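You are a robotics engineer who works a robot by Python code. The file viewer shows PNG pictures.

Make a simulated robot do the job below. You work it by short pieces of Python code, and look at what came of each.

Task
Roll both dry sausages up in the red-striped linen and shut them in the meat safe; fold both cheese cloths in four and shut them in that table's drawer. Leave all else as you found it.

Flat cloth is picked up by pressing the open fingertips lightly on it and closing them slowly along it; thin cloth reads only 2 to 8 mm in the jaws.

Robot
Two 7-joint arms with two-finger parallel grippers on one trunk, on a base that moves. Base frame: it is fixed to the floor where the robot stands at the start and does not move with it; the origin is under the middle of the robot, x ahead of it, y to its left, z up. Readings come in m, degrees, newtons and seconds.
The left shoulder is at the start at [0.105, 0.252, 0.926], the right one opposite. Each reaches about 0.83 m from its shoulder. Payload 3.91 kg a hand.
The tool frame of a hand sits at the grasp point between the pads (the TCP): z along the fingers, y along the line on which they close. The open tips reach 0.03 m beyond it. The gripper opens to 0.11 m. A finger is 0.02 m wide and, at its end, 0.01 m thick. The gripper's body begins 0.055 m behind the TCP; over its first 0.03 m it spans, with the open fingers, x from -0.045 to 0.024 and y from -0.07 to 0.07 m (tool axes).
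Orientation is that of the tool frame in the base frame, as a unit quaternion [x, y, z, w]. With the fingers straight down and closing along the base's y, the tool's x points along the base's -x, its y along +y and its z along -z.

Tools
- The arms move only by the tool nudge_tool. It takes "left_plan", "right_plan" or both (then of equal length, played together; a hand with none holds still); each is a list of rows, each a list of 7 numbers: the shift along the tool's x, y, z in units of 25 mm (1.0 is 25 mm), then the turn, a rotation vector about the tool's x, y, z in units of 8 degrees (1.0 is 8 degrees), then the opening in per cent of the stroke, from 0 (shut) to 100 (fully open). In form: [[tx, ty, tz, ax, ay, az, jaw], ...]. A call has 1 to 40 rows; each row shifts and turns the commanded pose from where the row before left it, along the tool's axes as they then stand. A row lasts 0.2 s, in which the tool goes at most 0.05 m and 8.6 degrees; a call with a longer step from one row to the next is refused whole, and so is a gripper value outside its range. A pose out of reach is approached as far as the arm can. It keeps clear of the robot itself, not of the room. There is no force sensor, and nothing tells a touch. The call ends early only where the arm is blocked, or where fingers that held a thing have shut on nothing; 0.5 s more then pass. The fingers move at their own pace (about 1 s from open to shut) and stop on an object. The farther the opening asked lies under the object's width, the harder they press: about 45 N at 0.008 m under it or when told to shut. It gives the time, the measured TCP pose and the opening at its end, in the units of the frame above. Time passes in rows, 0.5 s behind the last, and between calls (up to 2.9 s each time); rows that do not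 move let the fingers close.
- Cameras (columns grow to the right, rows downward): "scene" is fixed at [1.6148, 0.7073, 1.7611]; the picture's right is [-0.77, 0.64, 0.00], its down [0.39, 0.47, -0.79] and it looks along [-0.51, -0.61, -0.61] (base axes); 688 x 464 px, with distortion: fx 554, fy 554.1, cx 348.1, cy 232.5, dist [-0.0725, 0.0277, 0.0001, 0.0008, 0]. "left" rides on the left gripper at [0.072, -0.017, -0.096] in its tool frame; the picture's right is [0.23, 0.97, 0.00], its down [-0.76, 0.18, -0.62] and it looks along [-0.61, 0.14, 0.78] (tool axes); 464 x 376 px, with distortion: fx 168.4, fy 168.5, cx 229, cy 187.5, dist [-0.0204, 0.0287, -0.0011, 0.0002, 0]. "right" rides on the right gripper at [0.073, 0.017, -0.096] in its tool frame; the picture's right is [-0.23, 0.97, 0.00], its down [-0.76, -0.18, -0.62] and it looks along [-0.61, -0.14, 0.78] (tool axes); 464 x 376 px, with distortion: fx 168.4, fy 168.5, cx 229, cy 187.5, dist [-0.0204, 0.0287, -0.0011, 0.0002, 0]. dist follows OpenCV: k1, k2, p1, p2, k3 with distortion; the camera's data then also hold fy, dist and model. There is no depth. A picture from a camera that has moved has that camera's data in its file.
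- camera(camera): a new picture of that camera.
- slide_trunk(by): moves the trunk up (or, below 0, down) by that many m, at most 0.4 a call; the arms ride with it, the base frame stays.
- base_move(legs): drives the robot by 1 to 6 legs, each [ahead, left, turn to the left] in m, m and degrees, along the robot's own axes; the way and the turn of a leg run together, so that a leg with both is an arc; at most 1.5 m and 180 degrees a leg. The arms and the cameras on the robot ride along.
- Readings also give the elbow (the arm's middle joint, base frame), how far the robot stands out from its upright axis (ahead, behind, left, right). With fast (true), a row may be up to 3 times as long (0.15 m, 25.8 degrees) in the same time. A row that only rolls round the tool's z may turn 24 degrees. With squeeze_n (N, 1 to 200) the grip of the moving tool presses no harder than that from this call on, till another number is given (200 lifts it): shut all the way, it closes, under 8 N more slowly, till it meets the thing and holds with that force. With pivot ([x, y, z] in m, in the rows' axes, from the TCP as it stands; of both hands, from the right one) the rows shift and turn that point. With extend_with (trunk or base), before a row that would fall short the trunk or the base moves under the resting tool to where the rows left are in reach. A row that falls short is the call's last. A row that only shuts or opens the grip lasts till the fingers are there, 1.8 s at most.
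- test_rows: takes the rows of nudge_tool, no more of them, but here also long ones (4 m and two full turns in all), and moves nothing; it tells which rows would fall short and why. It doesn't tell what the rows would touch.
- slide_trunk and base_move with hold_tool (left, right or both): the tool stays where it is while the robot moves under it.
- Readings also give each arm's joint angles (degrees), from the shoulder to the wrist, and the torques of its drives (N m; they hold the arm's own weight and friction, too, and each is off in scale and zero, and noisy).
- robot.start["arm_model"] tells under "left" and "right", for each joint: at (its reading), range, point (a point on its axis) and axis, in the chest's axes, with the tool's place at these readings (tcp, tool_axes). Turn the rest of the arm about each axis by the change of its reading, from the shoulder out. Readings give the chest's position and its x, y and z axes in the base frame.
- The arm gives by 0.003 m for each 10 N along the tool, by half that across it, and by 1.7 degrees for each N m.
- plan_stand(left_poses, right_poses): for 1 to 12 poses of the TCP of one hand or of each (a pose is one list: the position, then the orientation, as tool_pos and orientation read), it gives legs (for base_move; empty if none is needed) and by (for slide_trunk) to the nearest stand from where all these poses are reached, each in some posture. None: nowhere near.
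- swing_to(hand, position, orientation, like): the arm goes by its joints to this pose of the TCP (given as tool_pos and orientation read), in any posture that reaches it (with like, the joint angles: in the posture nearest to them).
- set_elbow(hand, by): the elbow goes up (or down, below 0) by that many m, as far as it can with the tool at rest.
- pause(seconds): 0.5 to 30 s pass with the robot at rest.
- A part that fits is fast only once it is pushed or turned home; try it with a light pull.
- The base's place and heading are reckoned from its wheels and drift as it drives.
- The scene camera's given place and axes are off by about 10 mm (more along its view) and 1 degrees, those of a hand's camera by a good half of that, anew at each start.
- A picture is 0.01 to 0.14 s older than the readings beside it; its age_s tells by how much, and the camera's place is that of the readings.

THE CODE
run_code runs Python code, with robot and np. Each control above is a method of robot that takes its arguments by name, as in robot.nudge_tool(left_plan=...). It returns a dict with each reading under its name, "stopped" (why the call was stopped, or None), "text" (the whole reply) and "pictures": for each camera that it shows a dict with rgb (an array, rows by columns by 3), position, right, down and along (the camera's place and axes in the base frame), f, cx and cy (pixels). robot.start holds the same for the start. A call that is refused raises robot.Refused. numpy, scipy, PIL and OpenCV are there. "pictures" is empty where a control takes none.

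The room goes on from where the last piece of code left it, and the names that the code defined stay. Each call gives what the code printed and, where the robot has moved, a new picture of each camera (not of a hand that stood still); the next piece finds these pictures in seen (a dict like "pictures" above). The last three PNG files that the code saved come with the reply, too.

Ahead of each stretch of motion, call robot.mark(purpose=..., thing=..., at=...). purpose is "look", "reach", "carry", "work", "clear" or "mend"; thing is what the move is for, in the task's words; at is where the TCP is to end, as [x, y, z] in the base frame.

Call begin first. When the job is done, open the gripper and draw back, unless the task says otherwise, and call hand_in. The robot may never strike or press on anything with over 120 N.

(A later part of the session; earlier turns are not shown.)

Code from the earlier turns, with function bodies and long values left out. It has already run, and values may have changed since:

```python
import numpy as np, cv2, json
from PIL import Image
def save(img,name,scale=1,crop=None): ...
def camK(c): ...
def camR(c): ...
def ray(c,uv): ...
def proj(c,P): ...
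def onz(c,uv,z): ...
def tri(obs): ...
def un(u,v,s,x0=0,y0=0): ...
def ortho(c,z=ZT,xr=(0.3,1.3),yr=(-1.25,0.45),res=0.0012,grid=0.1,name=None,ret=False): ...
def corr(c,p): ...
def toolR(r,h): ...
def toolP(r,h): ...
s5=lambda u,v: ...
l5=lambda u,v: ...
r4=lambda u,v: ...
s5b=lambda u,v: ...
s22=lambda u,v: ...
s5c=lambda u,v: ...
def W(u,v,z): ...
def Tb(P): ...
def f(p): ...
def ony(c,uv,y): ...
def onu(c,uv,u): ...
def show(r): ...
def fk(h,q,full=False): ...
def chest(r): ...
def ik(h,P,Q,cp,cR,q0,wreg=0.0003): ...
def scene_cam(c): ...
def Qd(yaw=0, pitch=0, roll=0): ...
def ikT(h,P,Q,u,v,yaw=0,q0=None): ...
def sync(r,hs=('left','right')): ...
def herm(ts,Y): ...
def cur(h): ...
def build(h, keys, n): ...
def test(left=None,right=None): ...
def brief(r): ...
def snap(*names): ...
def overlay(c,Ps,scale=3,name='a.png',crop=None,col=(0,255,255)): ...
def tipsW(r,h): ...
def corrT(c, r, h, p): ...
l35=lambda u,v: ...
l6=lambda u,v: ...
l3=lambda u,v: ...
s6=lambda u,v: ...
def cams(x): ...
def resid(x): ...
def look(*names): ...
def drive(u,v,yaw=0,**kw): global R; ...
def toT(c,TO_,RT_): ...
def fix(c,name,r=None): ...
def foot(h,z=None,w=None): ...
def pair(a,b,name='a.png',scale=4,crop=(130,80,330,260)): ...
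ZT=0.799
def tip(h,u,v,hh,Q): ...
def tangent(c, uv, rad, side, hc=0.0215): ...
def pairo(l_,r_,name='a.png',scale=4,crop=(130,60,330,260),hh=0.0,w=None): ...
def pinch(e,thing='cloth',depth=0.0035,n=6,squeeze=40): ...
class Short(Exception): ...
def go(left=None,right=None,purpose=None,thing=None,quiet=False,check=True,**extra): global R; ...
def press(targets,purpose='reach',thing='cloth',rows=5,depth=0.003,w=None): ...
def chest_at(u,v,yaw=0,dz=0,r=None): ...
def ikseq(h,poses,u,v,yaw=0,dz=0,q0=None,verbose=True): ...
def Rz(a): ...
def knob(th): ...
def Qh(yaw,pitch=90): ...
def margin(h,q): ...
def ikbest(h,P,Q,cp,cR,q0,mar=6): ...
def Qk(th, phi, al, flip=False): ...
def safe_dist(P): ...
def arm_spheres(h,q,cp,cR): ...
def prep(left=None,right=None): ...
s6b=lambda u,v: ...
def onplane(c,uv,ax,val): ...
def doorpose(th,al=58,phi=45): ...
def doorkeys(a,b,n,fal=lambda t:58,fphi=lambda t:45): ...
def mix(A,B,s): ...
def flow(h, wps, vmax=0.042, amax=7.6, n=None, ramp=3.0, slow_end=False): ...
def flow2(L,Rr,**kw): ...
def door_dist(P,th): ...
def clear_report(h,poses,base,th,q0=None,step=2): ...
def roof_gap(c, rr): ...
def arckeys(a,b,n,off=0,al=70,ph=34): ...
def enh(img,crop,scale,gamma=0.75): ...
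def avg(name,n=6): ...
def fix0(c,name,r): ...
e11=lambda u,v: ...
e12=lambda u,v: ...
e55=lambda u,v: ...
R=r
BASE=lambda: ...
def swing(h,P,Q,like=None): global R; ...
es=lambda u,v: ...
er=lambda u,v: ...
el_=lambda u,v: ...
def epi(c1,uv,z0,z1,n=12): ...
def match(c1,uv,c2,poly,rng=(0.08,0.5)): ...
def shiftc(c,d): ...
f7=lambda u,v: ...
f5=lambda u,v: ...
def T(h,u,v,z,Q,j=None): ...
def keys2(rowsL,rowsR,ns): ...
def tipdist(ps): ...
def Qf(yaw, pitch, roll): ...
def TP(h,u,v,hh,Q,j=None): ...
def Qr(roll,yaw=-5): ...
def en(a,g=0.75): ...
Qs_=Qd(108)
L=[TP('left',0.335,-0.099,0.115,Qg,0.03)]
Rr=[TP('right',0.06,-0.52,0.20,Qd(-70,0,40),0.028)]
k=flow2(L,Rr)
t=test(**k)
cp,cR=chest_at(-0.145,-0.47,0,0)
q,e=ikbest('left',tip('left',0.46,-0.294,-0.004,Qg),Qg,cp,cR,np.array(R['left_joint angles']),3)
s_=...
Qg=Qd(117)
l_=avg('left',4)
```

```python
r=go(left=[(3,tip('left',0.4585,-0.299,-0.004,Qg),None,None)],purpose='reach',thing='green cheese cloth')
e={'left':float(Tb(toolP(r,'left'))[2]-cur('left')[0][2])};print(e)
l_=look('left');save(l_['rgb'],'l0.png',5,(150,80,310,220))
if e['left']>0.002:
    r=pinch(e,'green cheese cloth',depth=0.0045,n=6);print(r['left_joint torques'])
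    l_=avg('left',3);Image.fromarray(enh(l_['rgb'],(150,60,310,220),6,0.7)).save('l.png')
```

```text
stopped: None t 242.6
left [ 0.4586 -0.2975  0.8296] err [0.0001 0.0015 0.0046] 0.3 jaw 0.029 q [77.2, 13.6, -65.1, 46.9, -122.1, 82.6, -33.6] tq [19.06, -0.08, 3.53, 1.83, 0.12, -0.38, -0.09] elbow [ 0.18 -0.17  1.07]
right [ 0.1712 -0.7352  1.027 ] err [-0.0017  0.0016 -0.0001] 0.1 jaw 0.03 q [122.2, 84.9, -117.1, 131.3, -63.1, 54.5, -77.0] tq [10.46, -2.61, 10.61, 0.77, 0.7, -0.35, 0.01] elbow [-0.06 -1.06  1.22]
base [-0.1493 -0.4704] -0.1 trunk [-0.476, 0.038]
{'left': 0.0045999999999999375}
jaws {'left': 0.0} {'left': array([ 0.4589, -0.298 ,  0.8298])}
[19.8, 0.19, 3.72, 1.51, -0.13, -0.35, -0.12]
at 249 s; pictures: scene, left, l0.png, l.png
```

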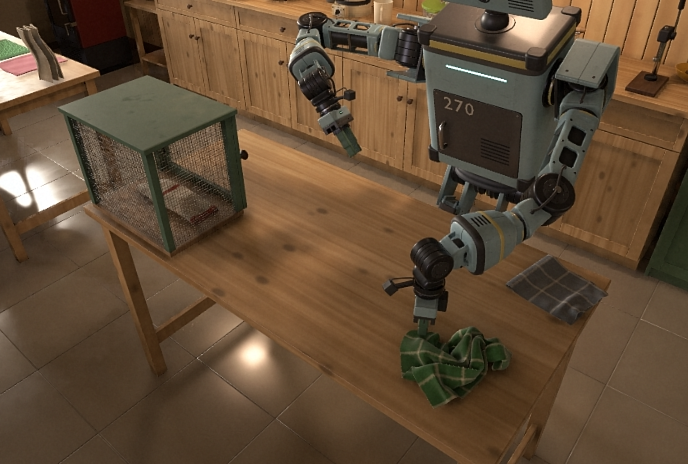

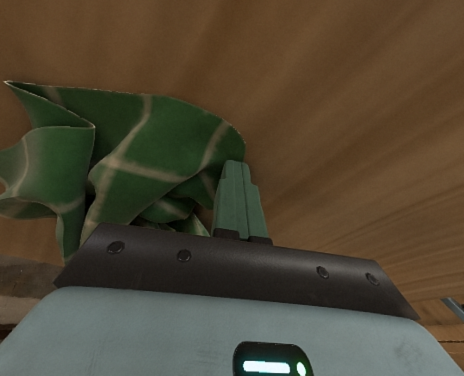

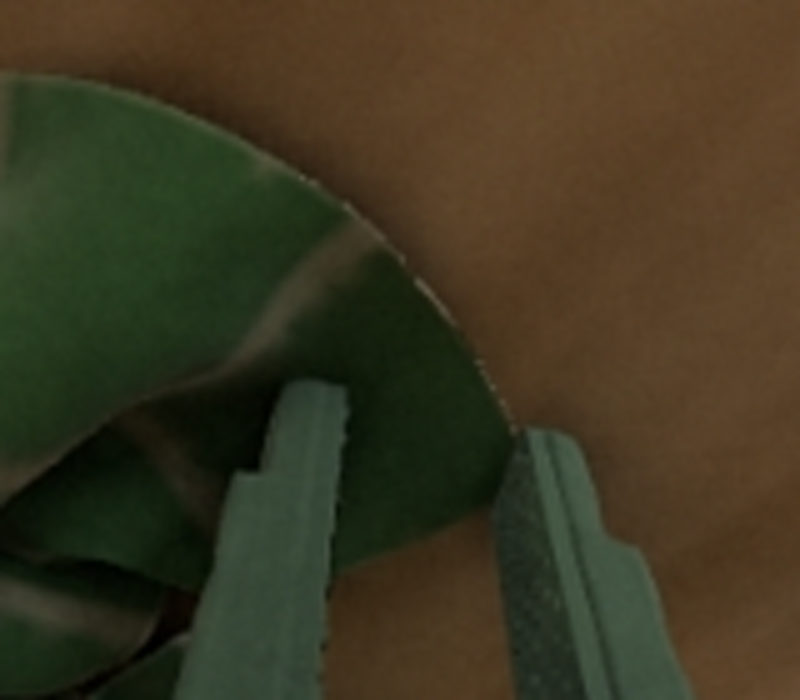

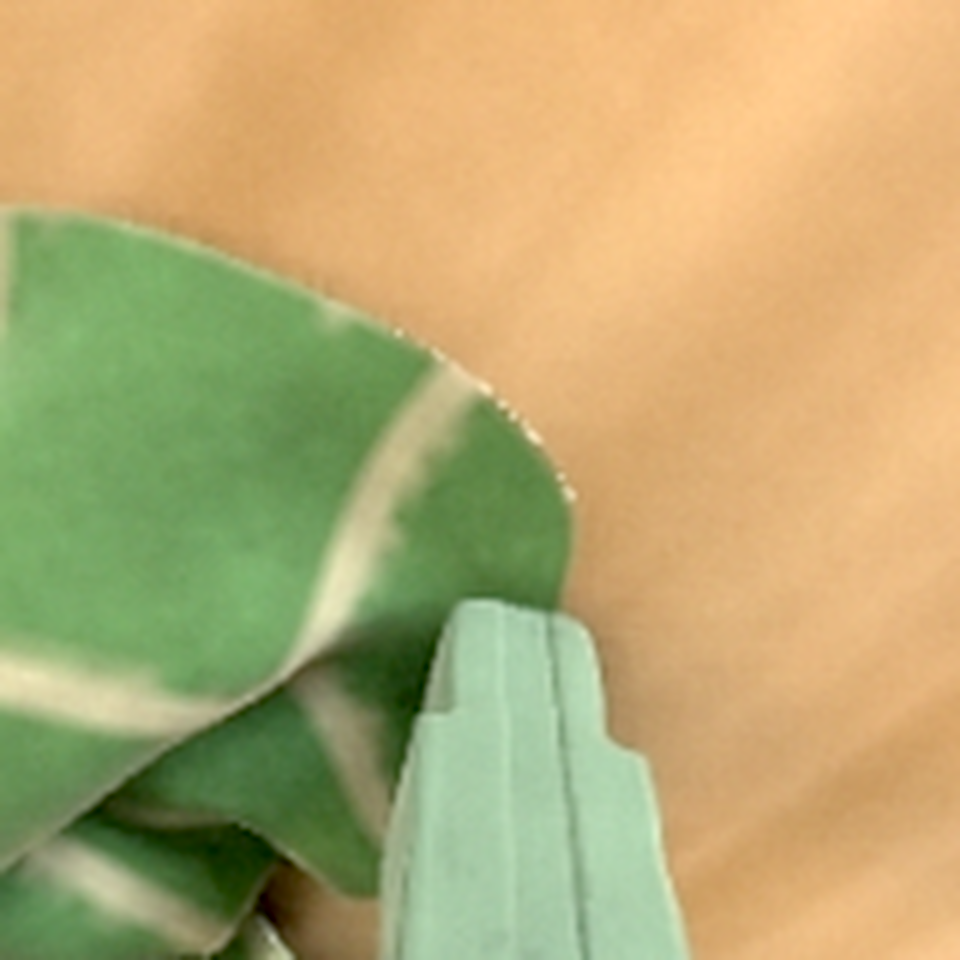

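```python
P0=cur('left')[0].copy()
r=go(left=[(2,[P0[0],P0[1],0.845],None,0.0)],purpose='mend',thing='green cheese cloth',quiet=True)
l_=avg('left',3);Image.fromarray(enh(l_['rgb'],(150,60,310,220),6,0.7)).save('l.png');print(r['left_gripper_width'])
Image.fromarray(en(ortho(l_,0.80,(0.40,0.56),(-0.36,-0.20),0.0002,0.01*2,ret=True))).save('o.png')
```

```text
0.0
at 250 s; pictures: scene, left, l.png, o.png
```

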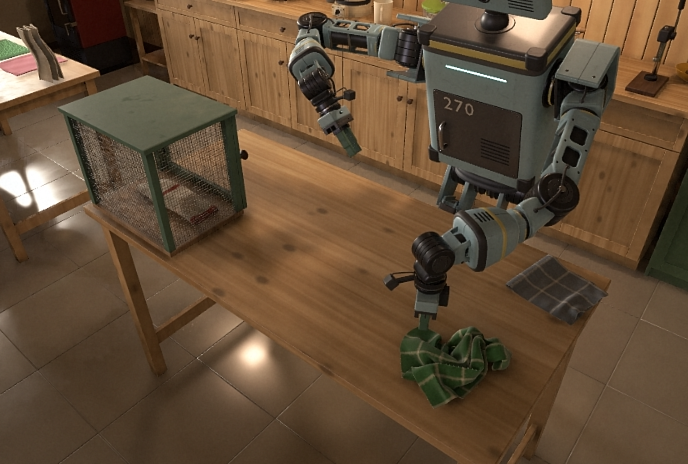

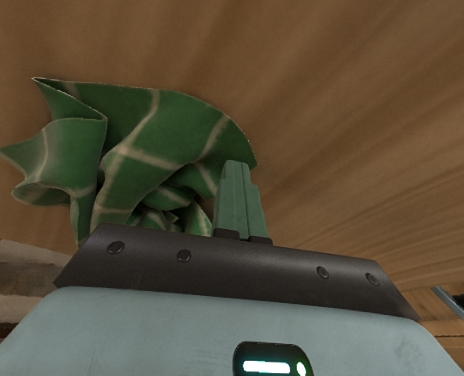

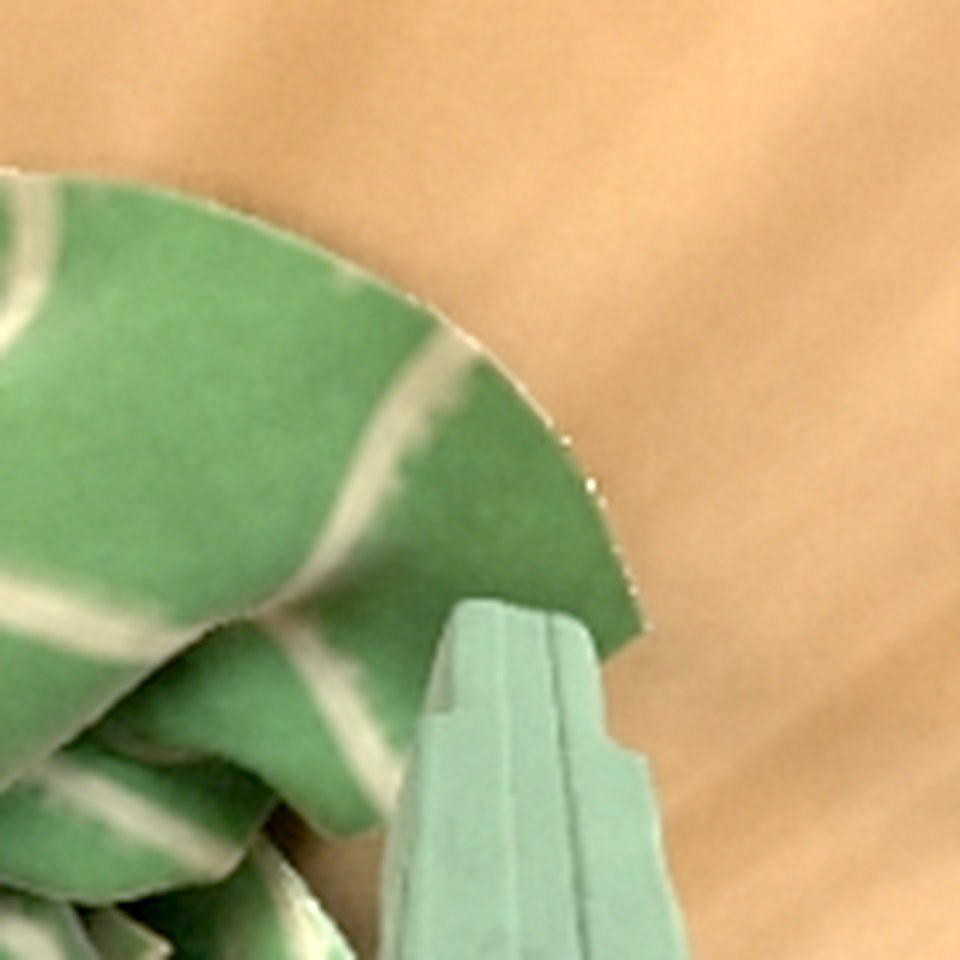

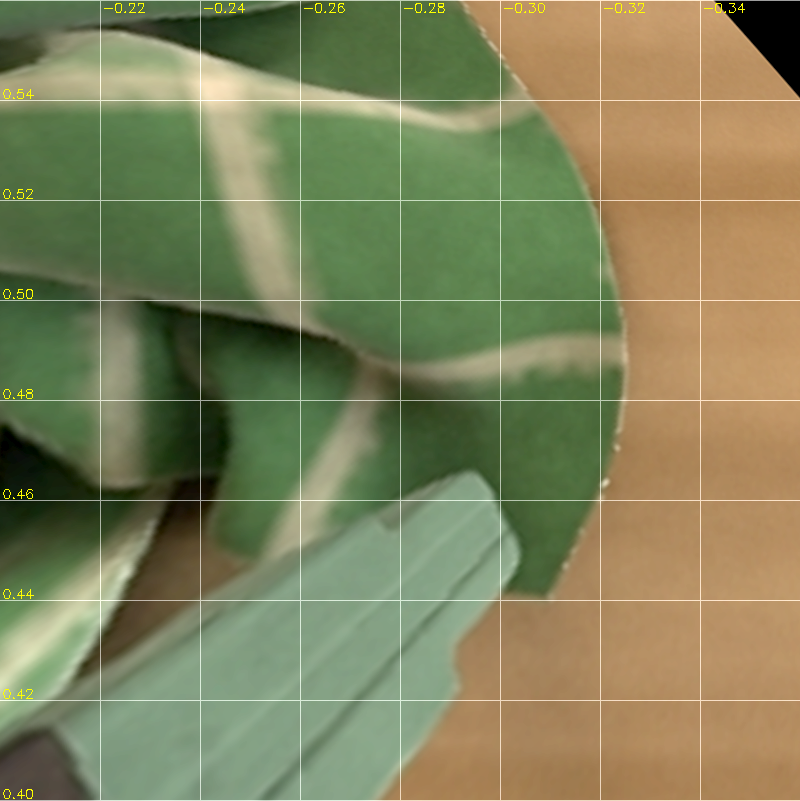

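```python
Qg=Qd(115);d=-Qg[:2,1];c=np.array([0.440,-0.310])+0.029*d-np.array([0,0.0012]);print(c)
r=go(left=[(3,[c[0],c[1],0.848],Qg,0.042),(5,[c[0],c[1],0.836],Qg,None),(7,[c[0],c[1],0.8255],Qg,None)],purpose='mend',thing='green cheese cloth')
l_=look('left');Image.fromarray(enh(l_['rgb'],(150,60,310,220),6,0.7)).save('l0.png')
```

```text
[ 0.4663 -0.2989]
stopped: None t 251.8
left [ 0.4661 -0.2978  0.8298] err [-0.0002  0.0012  0.0043] 0.3 jaw 0.042 q [78.4, 11.8, -65.6, 42.3, -121.2, 81.5, -37.5] tq [21.62, -0.42, 3.87, 1.6, 0.08, -0.19, -0.13] elbow [ 0.19 -0.18  1.08]
right [ 0.171  -0.7354  1.0278] err [-0.0019  0.0013  0.0007] 0.1 jaw 0.03 q [122.2, 85.0, -117.1, 131.3, -63.1, 54.5, -76.9] tq [9.65, -3.04, 10.12, 0.34, 0.63, -0.55, -0.04] elbow [-0.06 -1.06  1.23]
base [-0.1494 -0.4703] -0.1 trunk [-0.476, 0.038]
at 252 s; pictures: scene, left, l0.png
```

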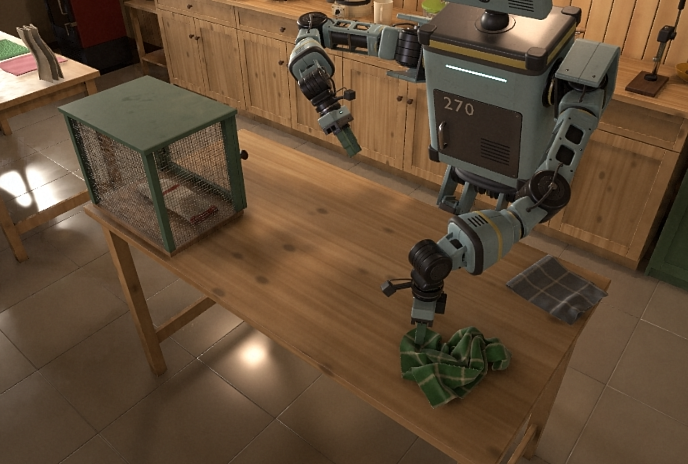

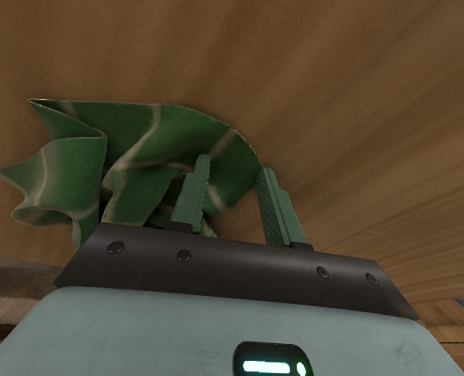

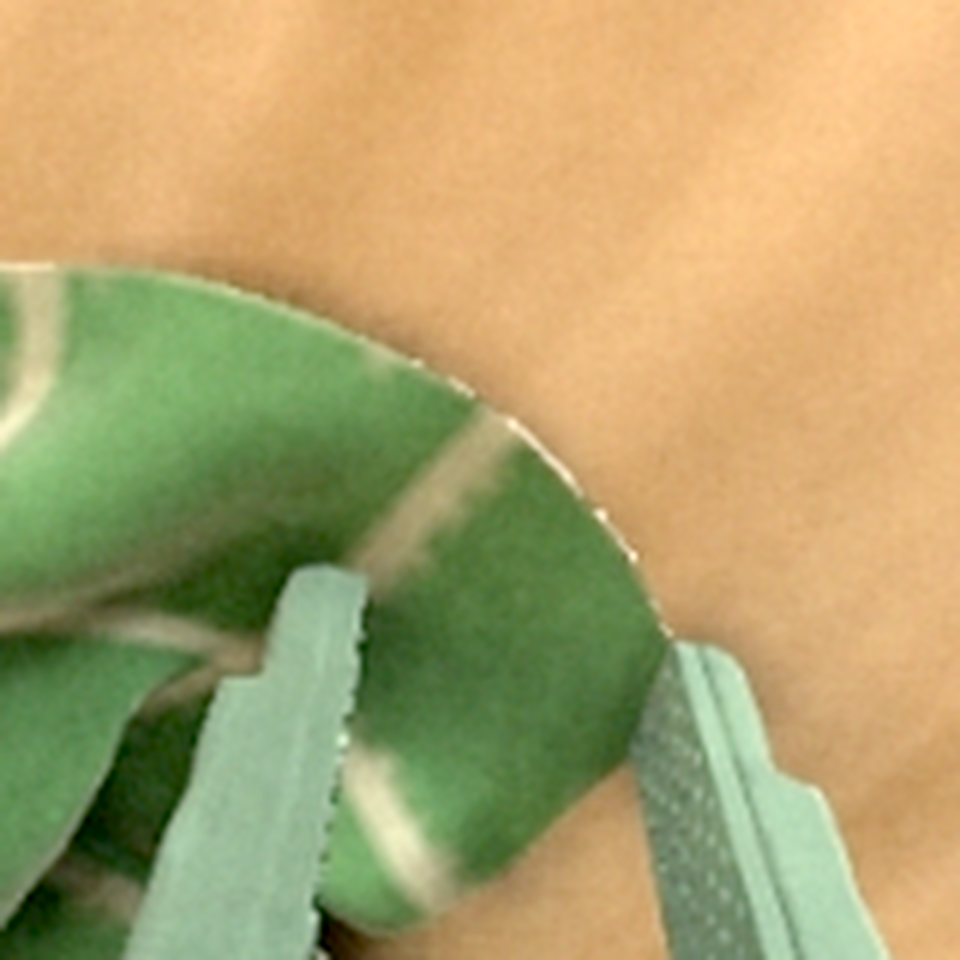

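```python
r=go(left=[(7,None,None,0.0)],purpose='work',thing='green cheese cloth',squeeze_n=40)
l_=avg('left',3);Image.fromarray(enh(l_['rgb'],(150,60,310,220),6,0.7)).save('l.png')
```

```text
stopped: None t 253.9
left [ 0.4665 -0.2982  0.8299] err [0.0002 0.0008 0.0044] 0.3 jaw 0.0018 q [78.5, 11.9, -65.8, 42.8, -121.2, 81.6, -37.5] tq [20.42, 0.21, 4.1, 1.68, -0.09, -0.21, -0.1] elbow [ 0.19 -0.18  1.08]
right [ 0.1715 -0.7355  1.0275] err [-0.0014  0.0012  0.0004] 0.2 jaw 0.03 q [122.3, 85.0, -117.0, 131.3, -63.1, 54.5, -76.9] tq [10.1, -2.58, 10.44, 0.68, 0.7, -0.41, -0.03] elbow [-0.06 -1.06  1.22]
base [-0.1493 -0.4704] -0.1 trunk [-0.476, 0.038]
at 254 s; pictures: scene, left, l.png
```

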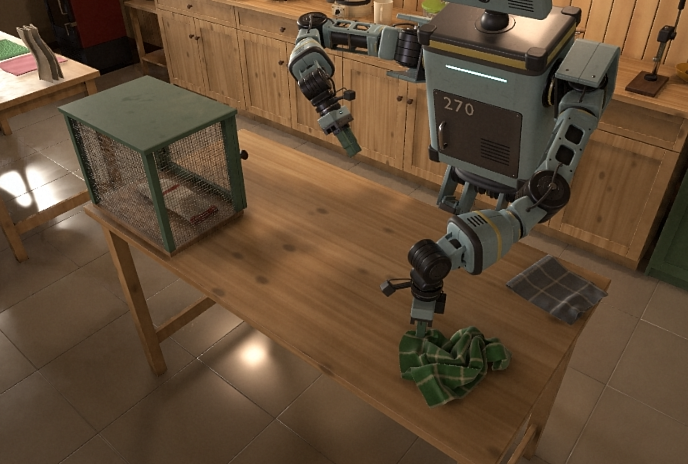

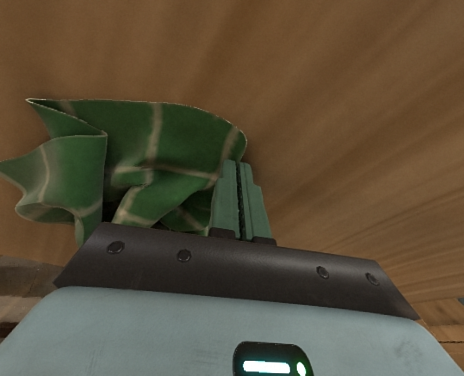

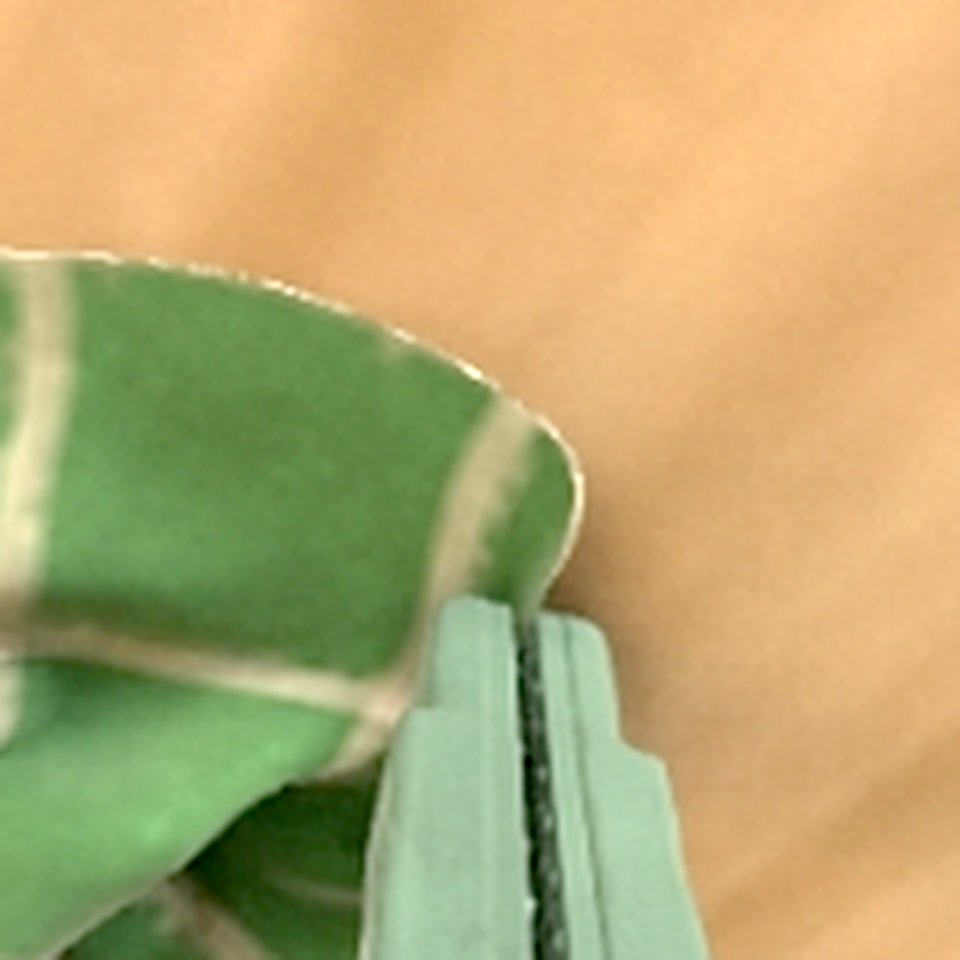

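```python
L=[T('left',0.462,-0.295,0.90,Qd(115)),T('left',0.43,-0.30,1.10,Qd(108)),T('left',0.33,-0.335,1.22,Qd(96)),T('left',0.27,-0.355,1.235,Qd(90))]
QR0=Rz(-25)@Qd(-90,0,72)
Rr=[T('right',0.16,-0.62,1.0,QR0,0.028)]
k=flow2(L,Rr,vmax=0.036,slow_end=True);print(len(k['left']));t=test(**k)
if 'every row' in t['text']:
    r=go(**k,purpose='carry',thing='green cheese cloth')
s_=avg('scene',4);l_=avg('left',3);r_=avg('right',3)
Image.fromarray(enh(s_['rgb'],(380,90,600,350),4)).save('s.png')
Image.fromarray(np.hstack([enh(l_['rgb'],(100,0,380,260),3,0.7),enh(r_['rgb'],(100,0,464,260),3,0.7)])).save('lr.png')
```

```text
19
right hand would fall short: row 17 (row 17: joint 4 at its end (1 is at the shoulder); short by 0.004 m and 1.0 degrees; no clear posture reaches the last pose from here; it does with the base 0.0 m ahead and 0.1 to the left; it does with the tool turned by [1.0, 5.0, 14.0] degrees about the base axes; with extend_with the robot looks for a place from which the rows are in reach)
at 254 s; pictures: scene, s.png, lr.png
```

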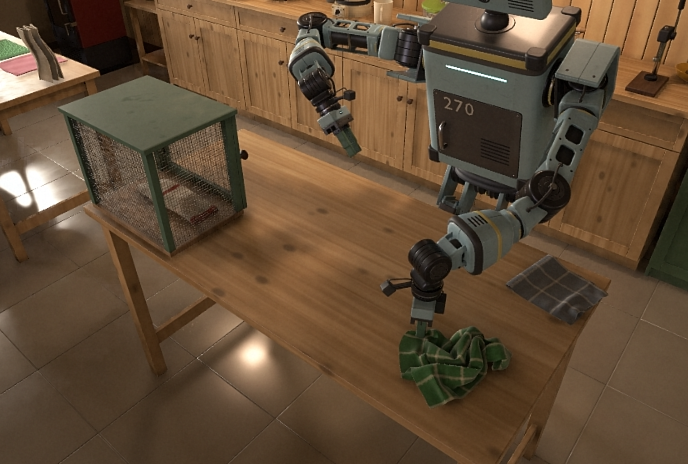

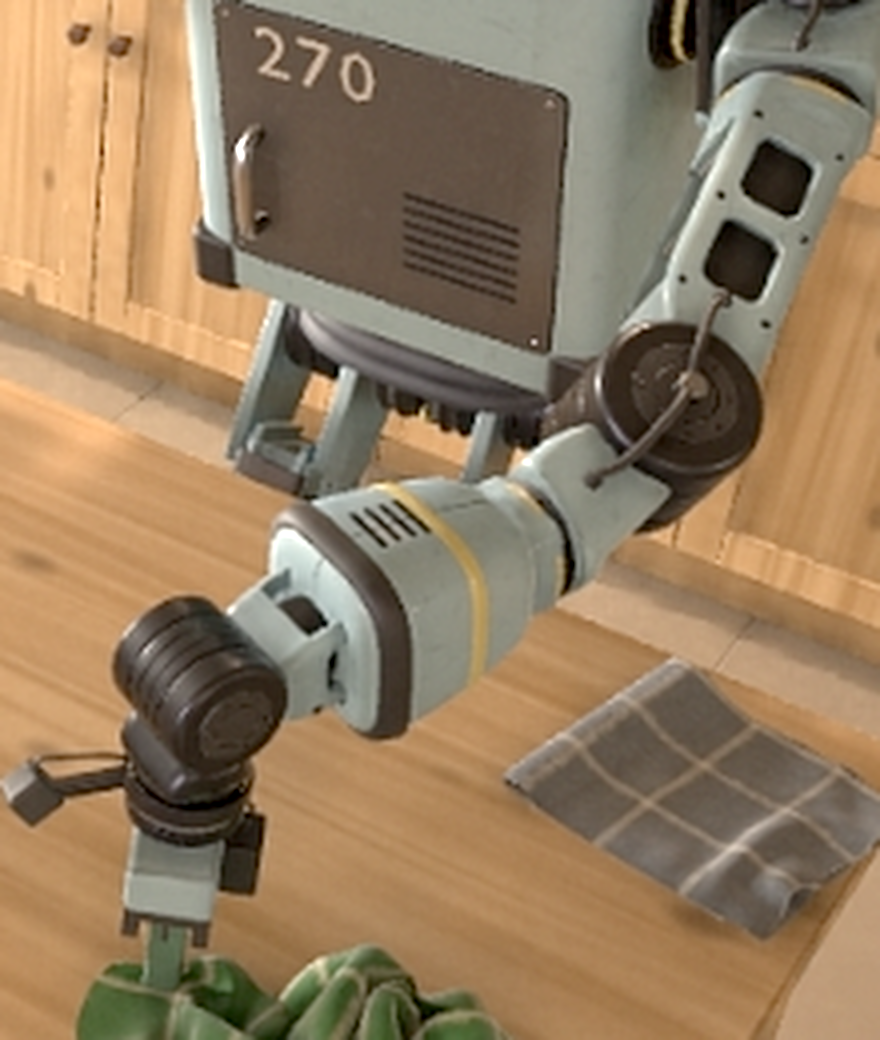

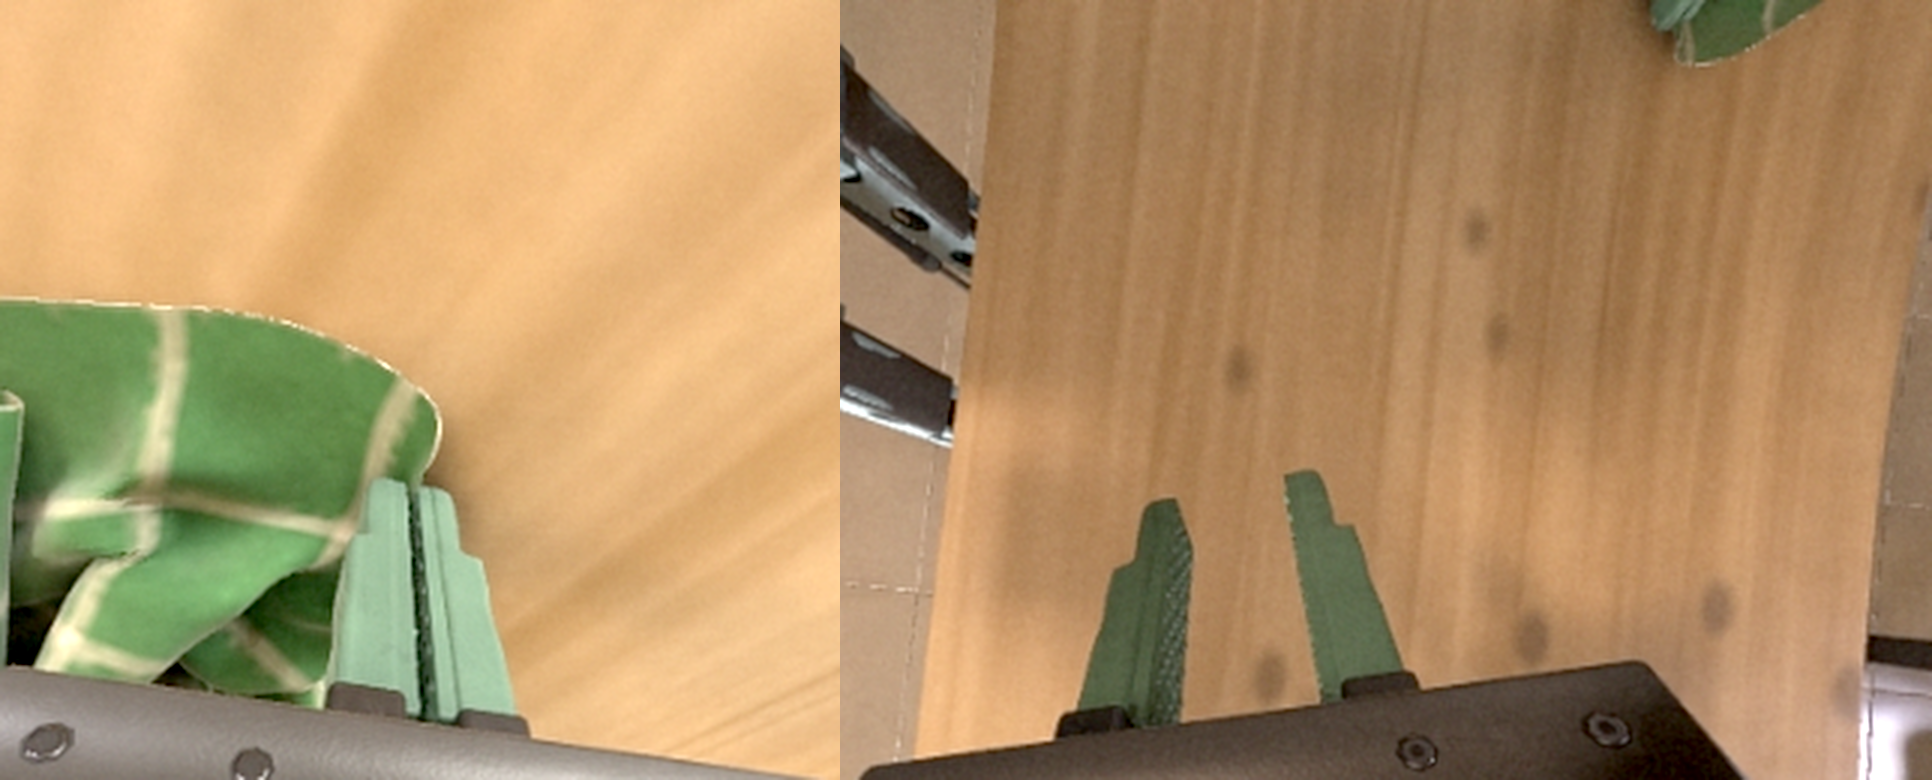

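```python
L=[T('left',0.462,-0.295,0.90,Qd(115)),T('left',0.43,-0.30,1.10,Qd(108)),T('left',0.35,-0.335,1.22,Qd(96)),T('left',0.305,-0.355,1.235,Qd(90))]
QR0=Rz(-20)@Qd(-90,0,72)
Rr=[T('right',0.215,-0.59,1.0,QR0,0.028)]
k=flow2(L,Rr,vmax=0.036,slow_end=True);print(len(k['left']));t=test(**k)
if 'every row' in t['text']:
    r=go(**k,purpose='carry',thing='green cheese cloth')
    s_=avg('scene',4);l_=avg('left',3);r_=avg('right',3)
    Image.fromarray(enh(s_['rgb'],(380,90,600,350),4)).save('s.png')
    Image.fromarray(np.hstack([enh(l_['rgb'],(100,0,380,260),3,0.7),enh(r_['rgb'],(100,0,464,260),3,0.7)])).save('lr.png')
```

```text
18
every row is in reach
stopped: None t 258.1
left [ 0.3038 -0.3539  1.2658] err [-0.0012  0.0011  0.0008] 0.2 jaw 0.0018 q [134.2, 27.6, -88.4, 89.8, -64.3, 104.2, -24.1] tq [20.86, 0.02, 9.59, -2.68, 0.02, 0.09, -0.14] elbow [ 0.16 -0.1   1.37]
right [ 0.205  -0.6159  1.0154] err [-0.0002  0.0009  0.0001] 0.2 jaw 0.03 q [89.0, 73.5, -103.8, 134.5, -33.6, 4.7, -83.4] tq [12.36, 2.64, 9.34, 4.23, -0.03, -0.22, 0.02] elbow [-0.   -1.04  1.18]
base [-0.1493 -0.4704] -0.1 trunk [-0.476, 0.038]
at 258 s; pictures: scene, right, left, s.png, lr.png
```

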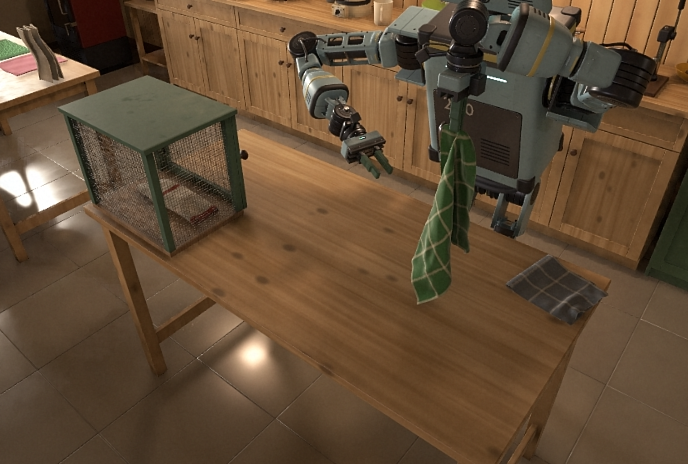

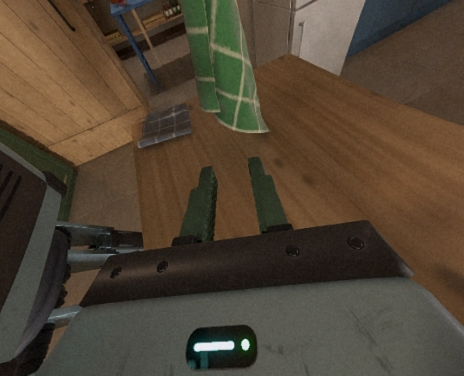

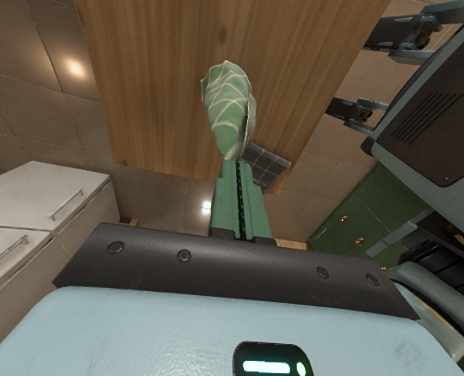

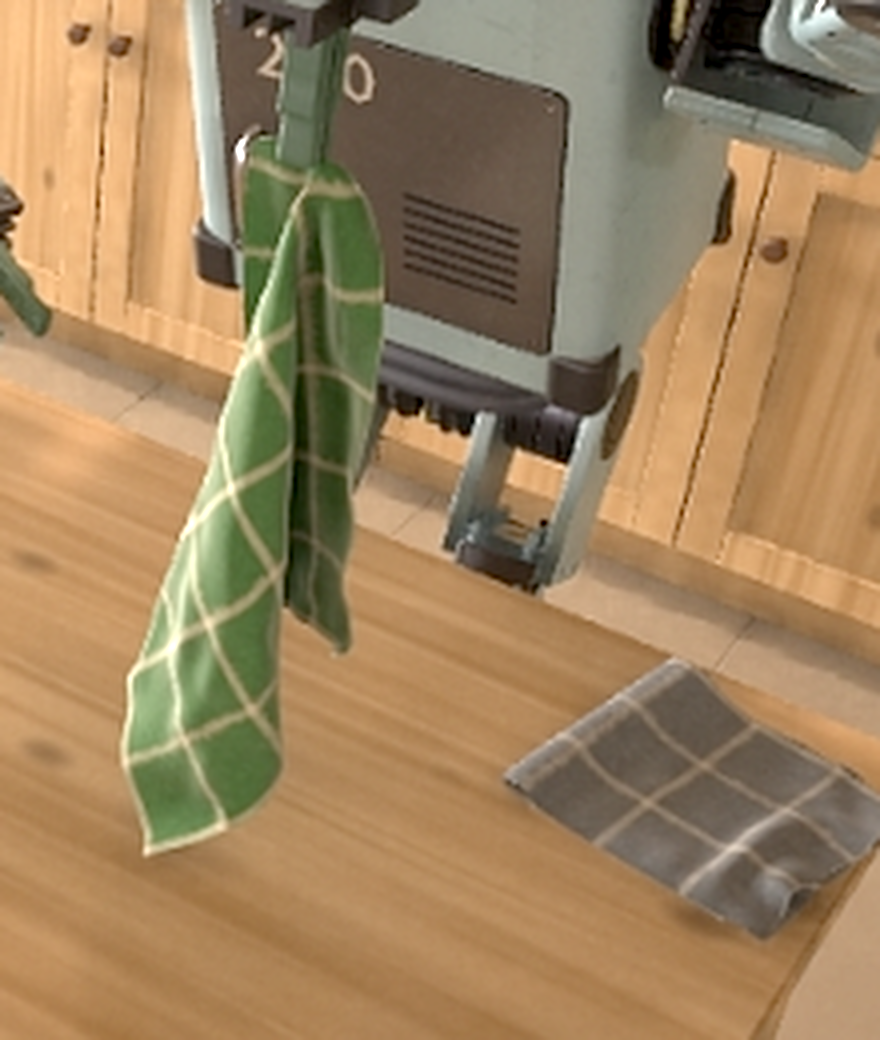

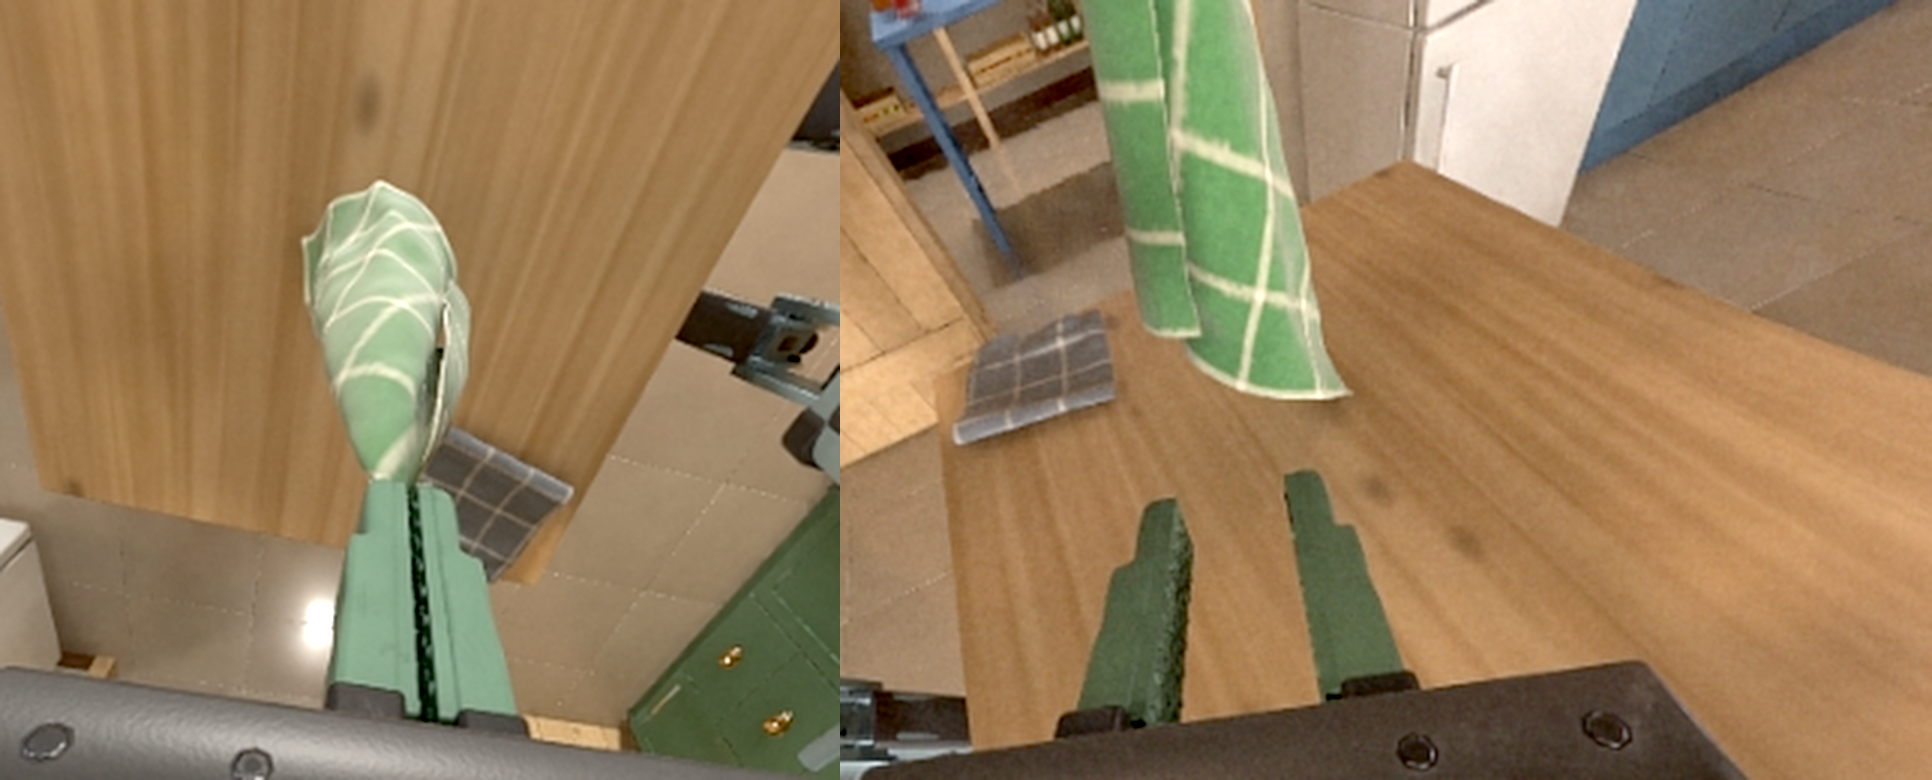

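```python
s_=avg('scene',10);l_=avg('left',10);r_=avg('right',10)
Image.fromarray(enh(s_['rgb'],(400,110,490,320),5)).save('s.png')
Image.fromarray(enh(l_['rgb'],(190,50,275,175),9,0.9)).save('l.png')
Image.fromarray(enh(r_['rgb'],(165,0,285,145),7,0.8)).save('r.png')
print(l_['position'],r_['position'],s_['position'])
```

```text
[ 0.3264 -0.4292  1.3569] [ 0.1948 -0.6823  1.1201] [1.2673 0.1224 1.7568]
at 259 s; pictures: s.png, l.png, r.png
```

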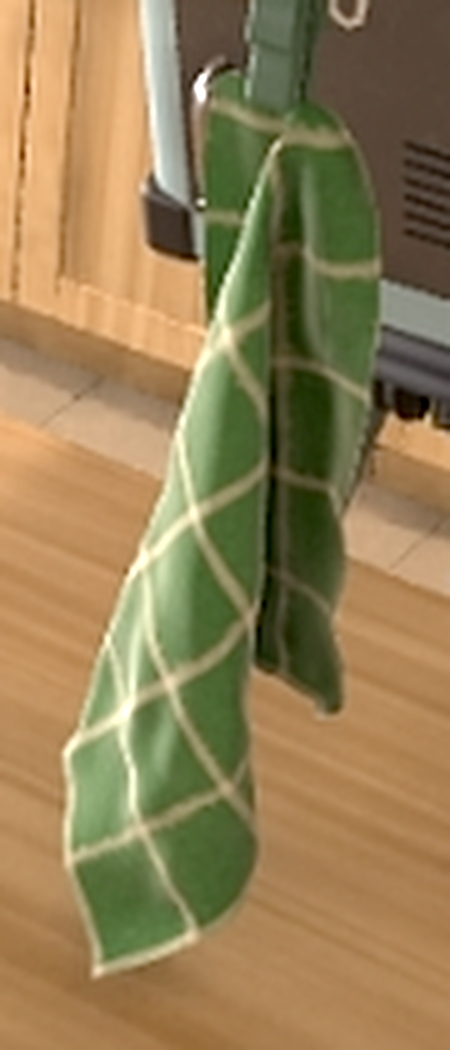

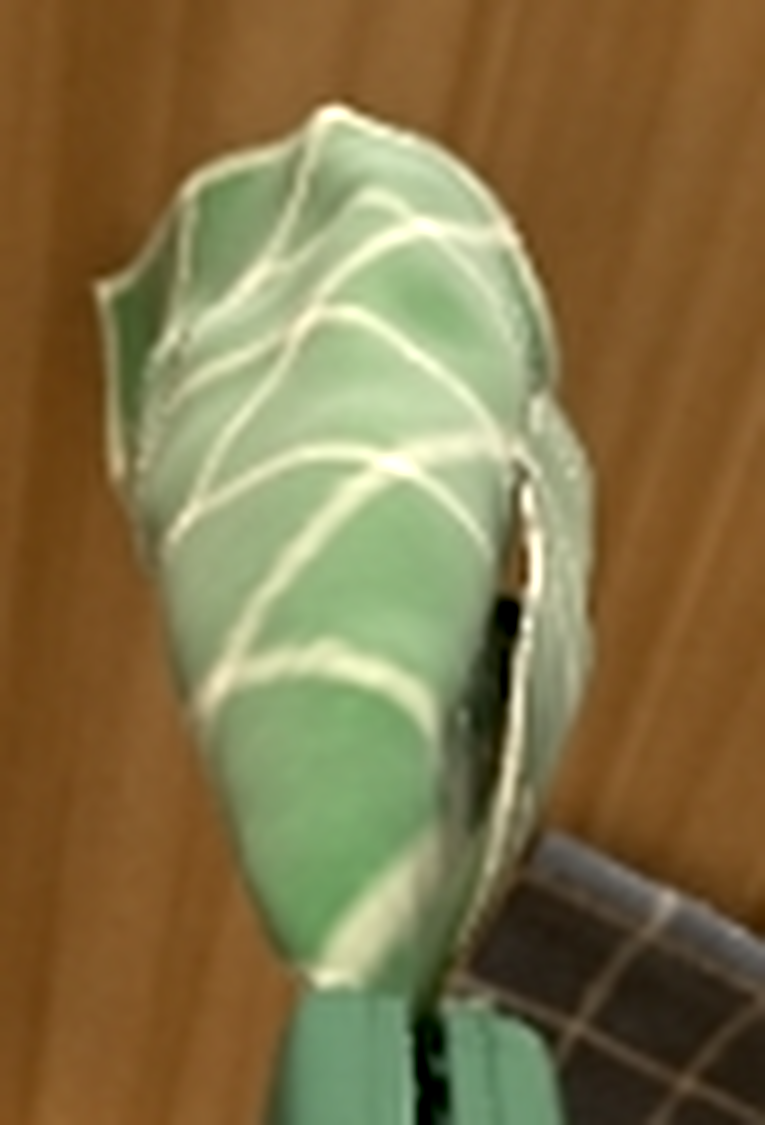

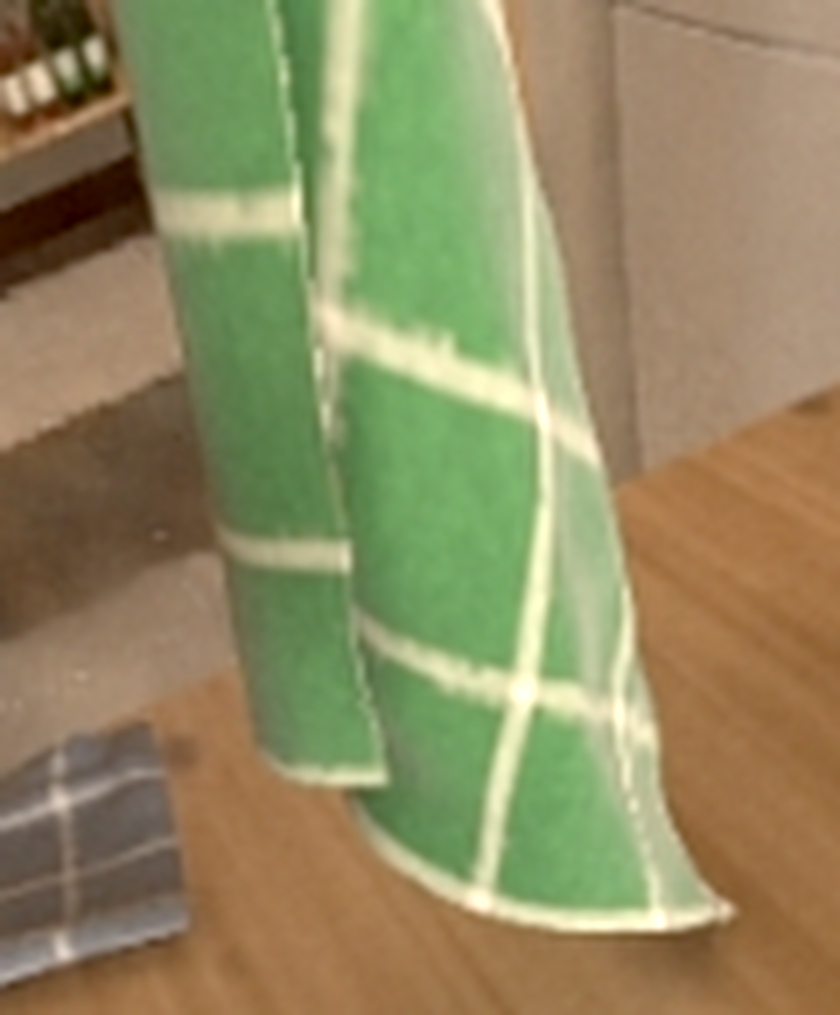

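```python
UL=lambda a,b:un(a,b,9,190,50);UR=lambda a,b:un(a,b,7,165,0);US=lambda a,b:un(a,b,5,400,110)
edgeL=[UL(*p) for p in [(515,450),(528,490),(535,560),(525,650),(515,750),(490,880),(460,950)]]
for p in [(386,780),(350,555),(298,208),(268,5)]:
    print('edge',p,match(r_,UR(*p),l_,edgeL))
print('bottom corner',tri([(r_,UR(730,912)),(l_,UL(102,288))]),tri([(r_,UR(730,912)),(l_,UL(102,288)),(s_,US(97,972))]))
print('next',tri([(r_,UR(657,920)),(l_,UL(188,192))]),tri([(r_,UR(482,905)),(l_,UL(330,115))]))
print('cross',tri([(r_,UR(523,692)),(l_,UL(375,200))]),tri([(r_,UR(540,408)),(l_,UL(325,313))]),tri([(r_,UR(328,322)),(l_,UL(428,230))]))
overlay(l_,[onplane(r_,UR(386,780),np.array([0,v,0]),np.array([0,1,0])) for v in np.arange(-0.44,-0.33,0.01)],9,'l.png',(190,50,275,175))
print([(round(v,2),onplane(r_,UR(386,780),np.array([0,v,0]),np.array([0,1,0])).round(3)) for v in np.arange(-0.44,-0.33,0.01)])
```

```text
edge (386, 780) (array([ 0.2723, -0.3589,  0.9202]), 2.2)
edge (350, 555) (array([ 0.2767, -0.368 ,  0.9849]), 0.2)
edge (298, 208) (array([ 0.2824, -0.3752,  1.0493]), 0.0)
edge (268, 5) (array([ 0.2848, -0.3777,  1.075 ]), 0.1)
bottom corner (array([ 0.3907, -0.3533,  0.8059]), [0.0009, 0.0009]) (array([ 0.3923, -0.3494,  0.8001]), [0.0024, 0.0031, 0.0026])
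next (array([ 0.3566, -0.382 ,  0.8411]), [0.0095, 0.0095]) (array([ 0.3053, -0.4061,  0.8951]), [0.0256, 0.0256])
cross (array([ 0.3105, -0.4007,  0.9503]), [0.0064, 0.0064]) (array([ 0.3236, -0.3866,  1.0045]), [0.0006, 0.0006]) (array([ 0.2926, -0.4016,  1.0362]), [0.0165, 0.0165])
Traceback (most recent call last):
  File "code121", line 8, in <module>
    overlay(l_,[onplane(r_,UR(386,780),np.array([0,v,0]),np.array([0,1,0])) for v in np.arange(-0.44,-0.33,0.01)],9,'l.png',(190,50,275,175))
                ~~~~~~~^^^^^^^^^^^^^^^^^^^^^^^^^^^^^^^^^^^^^^^^^^^^^^^^^^^^
  File "code42", line 7, in onplane
    def onplane(c,uv,ax,val): o,d=ray(c,uv);return o+d*(val-o[ax])/d[ax]
                                                            ~^^^^
IndexError: arrays used as indices must be of integer (or boolean) type
at 259 s; pictures: none, as the robot has not moved
```

```python
print(tri([(s_,US(70,858)),(l_,UL(188,192))]),tri([(s_,US(68,750)),(l_,UL(330,115))]))
for nm,P in (('s1',tri([(s_,US(70,858)),(l_,UL(188,192))])[0]),('s2',tri([(s_,US(68,750)),(l_,UL(330,115))])[0])):
    q=proj(r_,P[None])[0];print(nm,(q-[165,0]+.5)*7)
Lp=[(188,192),(330,115),(515,238),(375,200),(428,230),(325,313),(300,335),(395,462),(510,442),(265,275),(218,680),(490,560),(178,345),(195,505)]
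Rp=[(657,920),(482,905),(523,692),(622,718),(540,408),(328,322),(497,10),(362,615),(600,455)]
for b in Rp:
    res=sorted([(tri([(r_,UR(*b)),(l_,UL(*a))])[1][0],a) for a in Lp])[:3]
    print(b,[(e,a,tri([(r_,UR(*b)),(l_,UL(*a))])[0].round(3)) for e,a in res])
pts=[onplane(r_,UR(386,780),1,v) for v in np.arange(-0.42,-0.33,0.01)];print(np.round(pts,3))
overlay(l_,pts,9,'l.png',(190,50,275,175))
```

```text
(array([ 0.3651, -0.3845,  0.8346]), [0.0012, 0.0012]) (array([ 0.3293, -0.4116,  0.8668]), [0.0012, 0.0012])
s1 [710.6864 923.7085]
s2 [653.724  935.3579]
(657, 920) [(0.0002, (330, 115), array([ 0.33 , -0.413,  0.873])), (0.0004, (178, 345), array([ 0.365, -0.344,  0.81 ])), (0.0048, (265, 275), array([ 0.345, -0.374,  0.839]))]
(482, 905) [(0.0009, (515, 238), array([ 0.279, -0.4  ,  0.897])), (0.001, (218, 680), array([ 0.334, -0.226,  0.758])), (0.0039, (395, 462), array([ 0.296, -0.335,  0.847]))]
(523, 692) [(0.0, (428, 230), array([ 0.304, -0.401,  0.952])), (0.0047, (325, 313), array([ 0.318, -0.376,  0.936])), (0.0058, (300, 335), array([ 0.322, -0.369,  0.932]))]
(622, 718) [(0.001, (265, 275), array([ 0.339, -0.381,  0.92 ])), (0.0025, (330, 115), array([ 0.327, -0.414,  0.941])), (0.003, (178, 345), array([ 0.355, -0.357,  0.903]))]
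(540, 408) [(0.0003, (195, 505), array([ 0.344, -0.341,  0.987])), (0.0003, (300, 335), array([ 0.327, -0.381,  1.002])), (0.0006, (325, 313), array([ 0.324, -0.387,  1.005]))]
(328, 322) [(0.0006, (510, 442), array([ 0.283, -0.377,  1.031])), (0.0039, (490, 560), array([ 0.285, -0.356,  1.027])), (0.0092, (395, 462), array([ 0.296, -0.364,  1.026]))]
(497, 10) [(0.001, (325, 313), array([ 0.323, -0.393,  1.066])), (0.0014, (195, 505), array([ 0.339, -0.358,  1.059])), (0.0017, (300, 335), array([ 0.326, -0.389,  1.065]))]
(362, 615) [(0.0001, (510, 442), array([ 0.276, -0.367,  0.97 ])), (0.0056, (490, 560), array([ 0.277, -0.341,  0.96 ])), (0.0101, (395, 462), array([ 0.29 , -0.352,  0.96 ]))]
(600, 455) [(0.0004, (265, 275), array([ 0.337, -0.389,  0.991])), (0.0025, (330, 115), array([ 0.327, -0.416,  1.003])), (0.0029, (178, 345), array([ 0.35 , -0.369,  0.982]))]
[[ 0.258 -0.42   0.958]
 [ 0.26  -0.41   0.952]
 [ 0.262 -0.4    0.946]
 [ 0.265 -0.39   0.939]
 [ 0.267 -0.38   0.933]
 [ 0.27  -0.37   0.927]
 [ 0.272 -0.36   0.921]
 [ 0.274 -0.35   0.915]
 [ 0.277 -0.34   0.909]]
at 259 s; pictures: l.png
```

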